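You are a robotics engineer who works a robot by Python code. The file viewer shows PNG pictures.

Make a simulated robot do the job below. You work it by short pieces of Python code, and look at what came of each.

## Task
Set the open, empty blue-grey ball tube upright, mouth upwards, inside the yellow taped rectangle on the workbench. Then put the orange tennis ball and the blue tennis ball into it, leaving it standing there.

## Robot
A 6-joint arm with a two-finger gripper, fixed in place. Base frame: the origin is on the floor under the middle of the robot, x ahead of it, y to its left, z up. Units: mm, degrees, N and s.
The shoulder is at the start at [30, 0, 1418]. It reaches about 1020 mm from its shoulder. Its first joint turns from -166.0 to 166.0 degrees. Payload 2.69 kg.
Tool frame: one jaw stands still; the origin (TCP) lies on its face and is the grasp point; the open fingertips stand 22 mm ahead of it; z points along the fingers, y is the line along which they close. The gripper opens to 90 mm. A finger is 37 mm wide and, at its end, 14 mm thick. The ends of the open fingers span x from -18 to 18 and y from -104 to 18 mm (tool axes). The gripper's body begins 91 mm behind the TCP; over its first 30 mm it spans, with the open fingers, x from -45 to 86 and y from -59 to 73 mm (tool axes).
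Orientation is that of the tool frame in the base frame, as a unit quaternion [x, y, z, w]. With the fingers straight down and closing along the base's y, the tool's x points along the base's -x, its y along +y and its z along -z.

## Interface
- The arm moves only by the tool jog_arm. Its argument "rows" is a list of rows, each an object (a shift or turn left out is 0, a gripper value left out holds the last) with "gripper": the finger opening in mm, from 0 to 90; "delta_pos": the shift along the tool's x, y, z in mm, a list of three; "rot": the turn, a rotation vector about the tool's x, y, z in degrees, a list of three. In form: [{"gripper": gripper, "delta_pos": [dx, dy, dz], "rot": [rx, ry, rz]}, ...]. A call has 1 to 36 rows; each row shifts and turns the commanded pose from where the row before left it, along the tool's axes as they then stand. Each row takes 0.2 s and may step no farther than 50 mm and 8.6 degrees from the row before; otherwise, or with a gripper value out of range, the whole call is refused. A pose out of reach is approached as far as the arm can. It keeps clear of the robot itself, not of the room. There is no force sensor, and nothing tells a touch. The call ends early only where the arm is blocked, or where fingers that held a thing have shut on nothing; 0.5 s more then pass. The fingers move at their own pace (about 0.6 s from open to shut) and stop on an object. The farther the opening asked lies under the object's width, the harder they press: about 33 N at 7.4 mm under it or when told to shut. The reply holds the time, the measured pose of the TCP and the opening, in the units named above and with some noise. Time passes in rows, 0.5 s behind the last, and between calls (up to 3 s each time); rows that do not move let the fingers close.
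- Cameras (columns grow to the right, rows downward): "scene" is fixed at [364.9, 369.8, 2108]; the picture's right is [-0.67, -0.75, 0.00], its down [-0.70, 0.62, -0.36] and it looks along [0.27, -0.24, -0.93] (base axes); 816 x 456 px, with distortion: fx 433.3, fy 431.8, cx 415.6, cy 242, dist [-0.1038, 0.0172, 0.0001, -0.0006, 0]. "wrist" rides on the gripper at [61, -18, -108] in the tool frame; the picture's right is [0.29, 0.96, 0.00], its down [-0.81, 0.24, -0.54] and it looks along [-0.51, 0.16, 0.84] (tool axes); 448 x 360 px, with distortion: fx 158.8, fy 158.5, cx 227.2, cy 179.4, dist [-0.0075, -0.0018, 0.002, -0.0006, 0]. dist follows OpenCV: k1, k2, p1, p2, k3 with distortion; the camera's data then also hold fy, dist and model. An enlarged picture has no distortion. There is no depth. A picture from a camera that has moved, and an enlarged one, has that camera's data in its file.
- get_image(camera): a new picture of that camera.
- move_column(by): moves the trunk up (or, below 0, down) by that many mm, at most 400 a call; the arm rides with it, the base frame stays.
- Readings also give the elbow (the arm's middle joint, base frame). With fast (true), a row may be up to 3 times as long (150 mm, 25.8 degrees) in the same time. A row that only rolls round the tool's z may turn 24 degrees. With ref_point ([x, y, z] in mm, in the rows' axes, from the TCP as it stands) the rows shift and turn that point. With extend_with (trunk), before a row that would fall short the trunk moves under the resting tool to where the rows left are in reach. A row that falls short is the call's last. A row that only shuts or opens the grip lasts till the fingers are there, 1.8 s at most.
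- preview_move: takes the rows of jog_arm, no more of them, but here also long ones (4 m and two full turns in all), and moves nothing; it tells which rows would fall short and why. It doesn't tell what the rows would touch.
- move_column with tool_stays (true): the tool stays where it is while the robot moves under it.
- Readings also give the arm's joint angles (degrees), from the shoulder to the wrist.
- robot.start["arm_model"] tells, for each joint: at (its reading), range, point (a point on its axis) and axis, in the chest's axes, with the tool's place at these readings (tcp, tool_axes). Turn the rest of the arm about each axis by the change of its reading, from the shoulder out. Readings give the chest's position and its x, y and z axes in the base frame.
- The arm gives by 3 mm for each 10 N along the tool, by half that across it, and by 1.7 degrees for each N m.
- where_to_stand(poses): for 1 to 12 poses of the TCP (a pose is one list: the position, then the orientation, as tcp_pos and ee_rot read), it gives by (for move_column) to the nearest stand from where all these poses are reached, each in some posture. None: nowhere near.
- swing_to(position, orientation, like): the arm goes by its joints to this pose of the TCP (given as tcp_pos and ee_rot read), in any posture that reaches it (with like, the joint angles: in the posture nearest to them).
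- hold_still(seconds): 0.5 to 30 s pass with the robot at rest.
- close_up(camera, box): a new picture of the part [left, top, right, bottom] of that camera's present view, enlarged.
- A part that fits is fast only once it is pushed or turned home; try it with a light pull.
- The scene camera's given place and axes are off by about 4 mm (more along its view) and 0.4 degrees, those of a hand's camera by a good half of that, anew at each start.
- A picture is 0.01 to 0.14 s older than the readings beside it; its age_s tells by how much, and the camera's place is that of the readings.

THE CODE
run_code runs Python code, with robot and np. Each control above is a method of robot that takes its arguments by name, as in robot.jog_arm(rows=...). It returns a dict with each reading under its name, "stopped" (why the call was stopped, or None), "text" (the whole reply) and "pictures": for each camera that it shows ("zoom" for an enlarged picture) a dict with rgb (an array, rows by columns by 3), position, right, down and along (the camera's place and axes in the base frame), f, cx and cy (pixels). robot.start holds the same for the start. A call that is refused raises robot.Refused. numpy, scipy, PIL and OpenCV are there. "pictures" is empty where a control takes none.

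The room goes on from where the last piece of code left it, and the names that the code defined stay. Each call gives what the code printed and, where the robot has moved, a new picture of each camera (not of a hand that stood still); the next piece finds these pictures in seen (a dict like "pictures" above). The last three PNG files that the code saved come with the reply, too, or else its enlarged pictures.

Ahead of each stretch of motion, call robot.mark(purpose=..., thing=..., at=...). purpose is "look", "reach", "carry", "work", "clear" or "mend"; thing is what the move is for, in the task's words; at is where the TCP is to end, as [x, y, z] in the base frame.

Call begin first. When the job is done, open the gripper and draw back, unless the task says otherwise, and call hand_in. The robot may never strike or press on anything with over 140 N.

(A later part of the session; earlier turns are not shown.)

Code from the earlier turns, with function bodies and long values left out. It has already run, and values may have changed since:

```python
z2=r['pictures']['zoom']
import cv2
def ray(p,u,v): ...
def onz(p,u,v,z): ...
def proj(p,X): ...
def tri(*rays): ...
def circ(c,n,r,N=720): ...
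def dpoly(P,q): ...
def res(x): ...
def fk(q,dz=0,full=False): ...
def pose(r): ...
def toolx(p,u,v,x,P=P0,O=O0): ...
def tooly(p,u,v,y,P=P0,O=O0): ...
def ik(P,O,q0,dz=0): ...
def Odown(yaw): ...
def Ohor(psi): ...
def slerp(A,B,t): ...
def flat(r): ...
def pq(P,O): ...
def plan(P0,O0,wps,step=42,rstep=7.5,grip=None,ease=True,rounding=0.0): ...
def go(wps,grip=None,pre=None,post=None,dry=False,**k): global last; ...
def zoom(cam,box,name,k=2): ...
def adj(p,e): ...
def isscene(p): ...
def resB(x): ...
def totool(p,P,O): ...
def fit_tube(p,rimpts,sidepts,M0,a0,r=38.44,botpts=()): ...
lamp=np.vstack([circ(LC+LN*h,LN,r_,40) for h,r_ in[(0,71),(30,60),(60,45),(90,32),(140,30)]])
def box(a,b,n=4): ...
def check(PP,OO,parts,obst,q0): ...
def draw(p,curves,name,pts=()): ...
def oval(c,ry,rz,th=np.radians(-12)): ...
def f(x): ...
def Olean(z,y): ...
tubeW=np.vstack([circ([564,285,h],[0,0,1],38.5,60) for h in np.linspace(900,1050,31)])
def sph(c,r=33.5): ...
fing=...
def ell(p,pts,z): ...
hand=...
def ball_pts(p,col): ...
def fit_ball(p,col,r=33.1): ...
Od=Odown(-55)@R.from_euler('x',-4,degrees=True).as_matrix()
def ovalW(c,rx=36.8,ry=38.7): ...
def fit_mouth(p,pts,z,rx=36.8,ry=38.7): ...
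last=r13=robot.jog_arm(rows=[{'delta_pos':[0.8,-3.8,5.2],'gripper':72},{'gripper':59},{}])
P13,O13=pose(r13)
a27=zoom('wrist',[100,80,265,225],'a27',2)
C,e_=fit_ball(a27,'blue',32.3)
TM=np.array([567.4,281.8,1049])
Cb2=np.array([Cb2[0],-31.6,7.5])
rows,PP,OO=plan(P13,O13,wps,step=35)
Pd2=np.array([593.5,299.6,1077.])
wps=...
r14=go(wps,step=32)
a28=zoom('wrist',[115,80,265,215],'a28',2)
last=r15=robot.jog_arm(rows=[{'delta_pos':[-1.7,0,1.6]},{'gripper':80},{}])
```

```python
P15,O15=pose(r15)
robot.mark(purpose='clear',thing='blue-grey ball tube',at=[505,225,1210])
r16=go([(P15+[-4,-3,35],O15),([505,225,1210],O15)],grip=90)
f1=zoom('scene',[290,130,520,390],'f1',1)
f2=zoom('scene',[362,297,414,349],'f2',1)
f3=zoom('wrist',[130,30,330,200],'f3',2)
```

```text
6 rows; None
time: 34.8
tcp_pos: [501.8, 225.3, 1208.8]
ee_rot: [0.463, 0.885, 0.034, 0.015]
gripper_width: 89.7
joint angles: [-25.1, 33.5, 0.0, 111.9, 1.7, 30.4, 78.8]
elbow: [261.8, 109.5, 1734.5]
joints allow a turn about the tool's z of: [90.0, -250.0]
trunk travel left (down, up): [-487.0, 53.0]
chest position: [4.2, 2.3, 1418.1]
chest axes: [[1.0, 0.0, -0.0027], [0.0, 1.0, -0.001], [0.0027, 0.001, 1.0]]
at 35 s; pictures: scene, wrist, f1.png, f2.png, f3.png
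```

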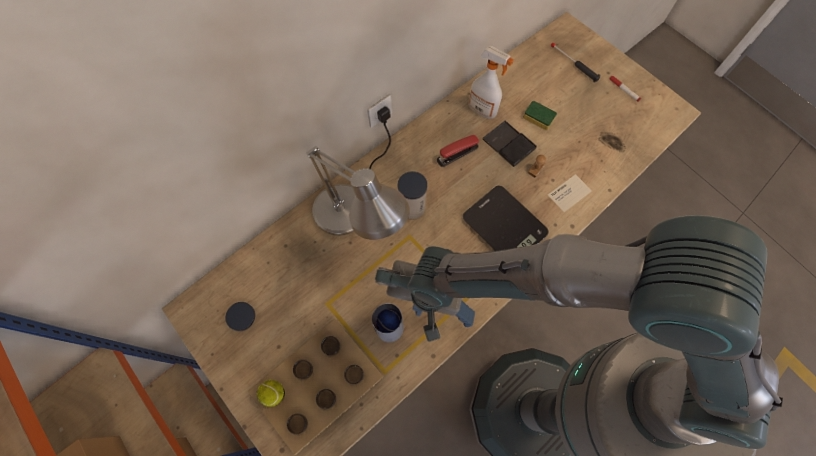

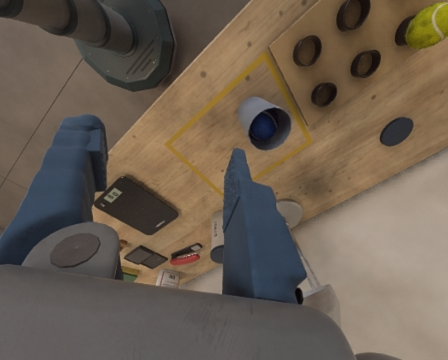

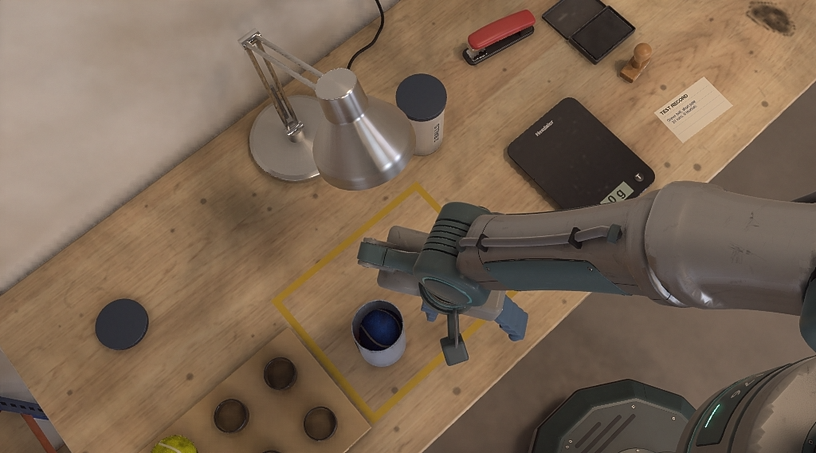

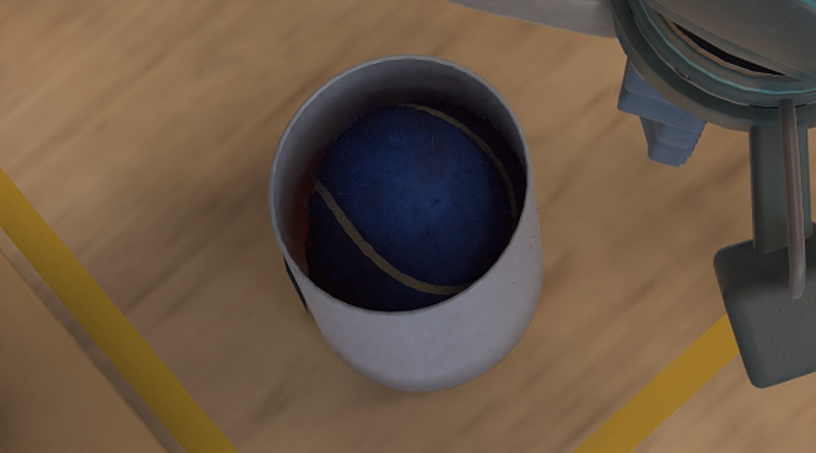

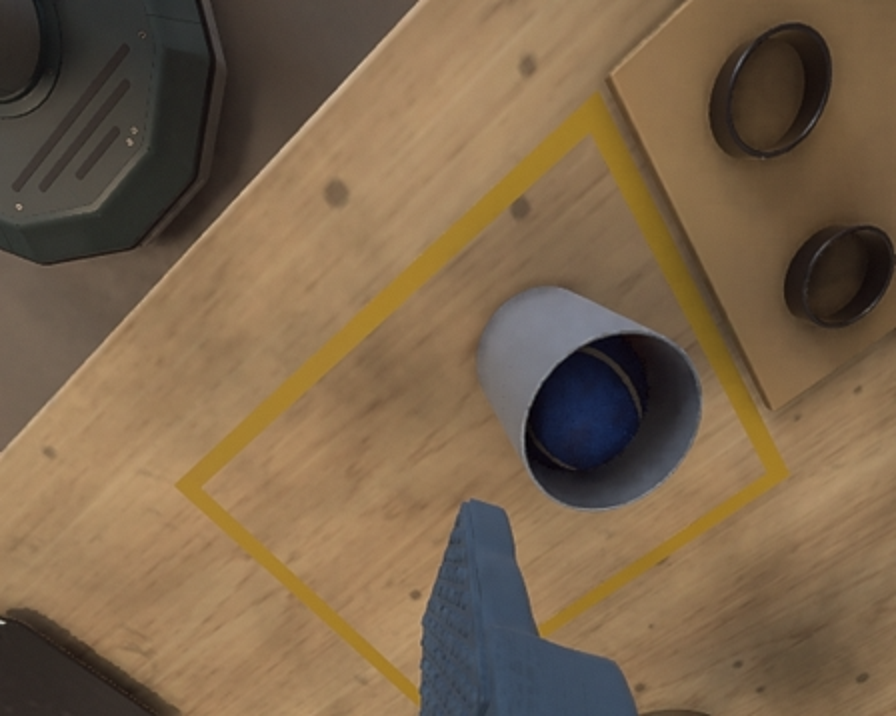

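```python
f4=zoom('scene',[230,290,400,450],'f4',1)
for n,(u,v) in dict(yellow=(292,287),ring1=(521,230),ring3=(363,372),lid=(210,74)).items():
    T=z2['rgb'][v-44:v+44,u-44:u+44];m=cv2.matchTemplate(f4['rgb'][v-56:v+56,u-56:u+56],T,cv2.TM_CCOEFF_NORMED);_,c,_,l=cv2.minMaxLoc(m)
    print(n,onz(f4,u+l[0]-12,v+l[1]-12,920)-onz(z2,u,v,920),round(c,2))
```

```text
yellow [1.4 0.2 0. ] 0.96
ring1 [1.39 0.14 0.  ] 0.98
ring3 [1.33 0.19 0.  ] 0.98
lid [0. 0. 0.] 1.0
at 35 s; pictures: f4.png
```

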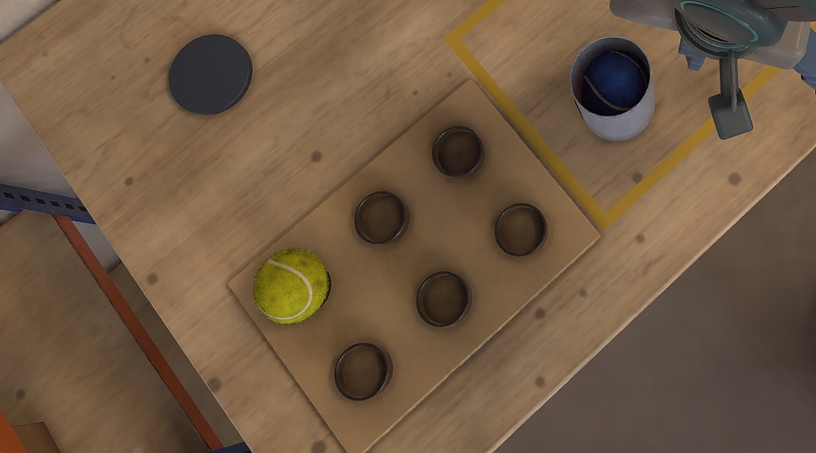

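Request:
hand_in()

```text
Handed in.
```

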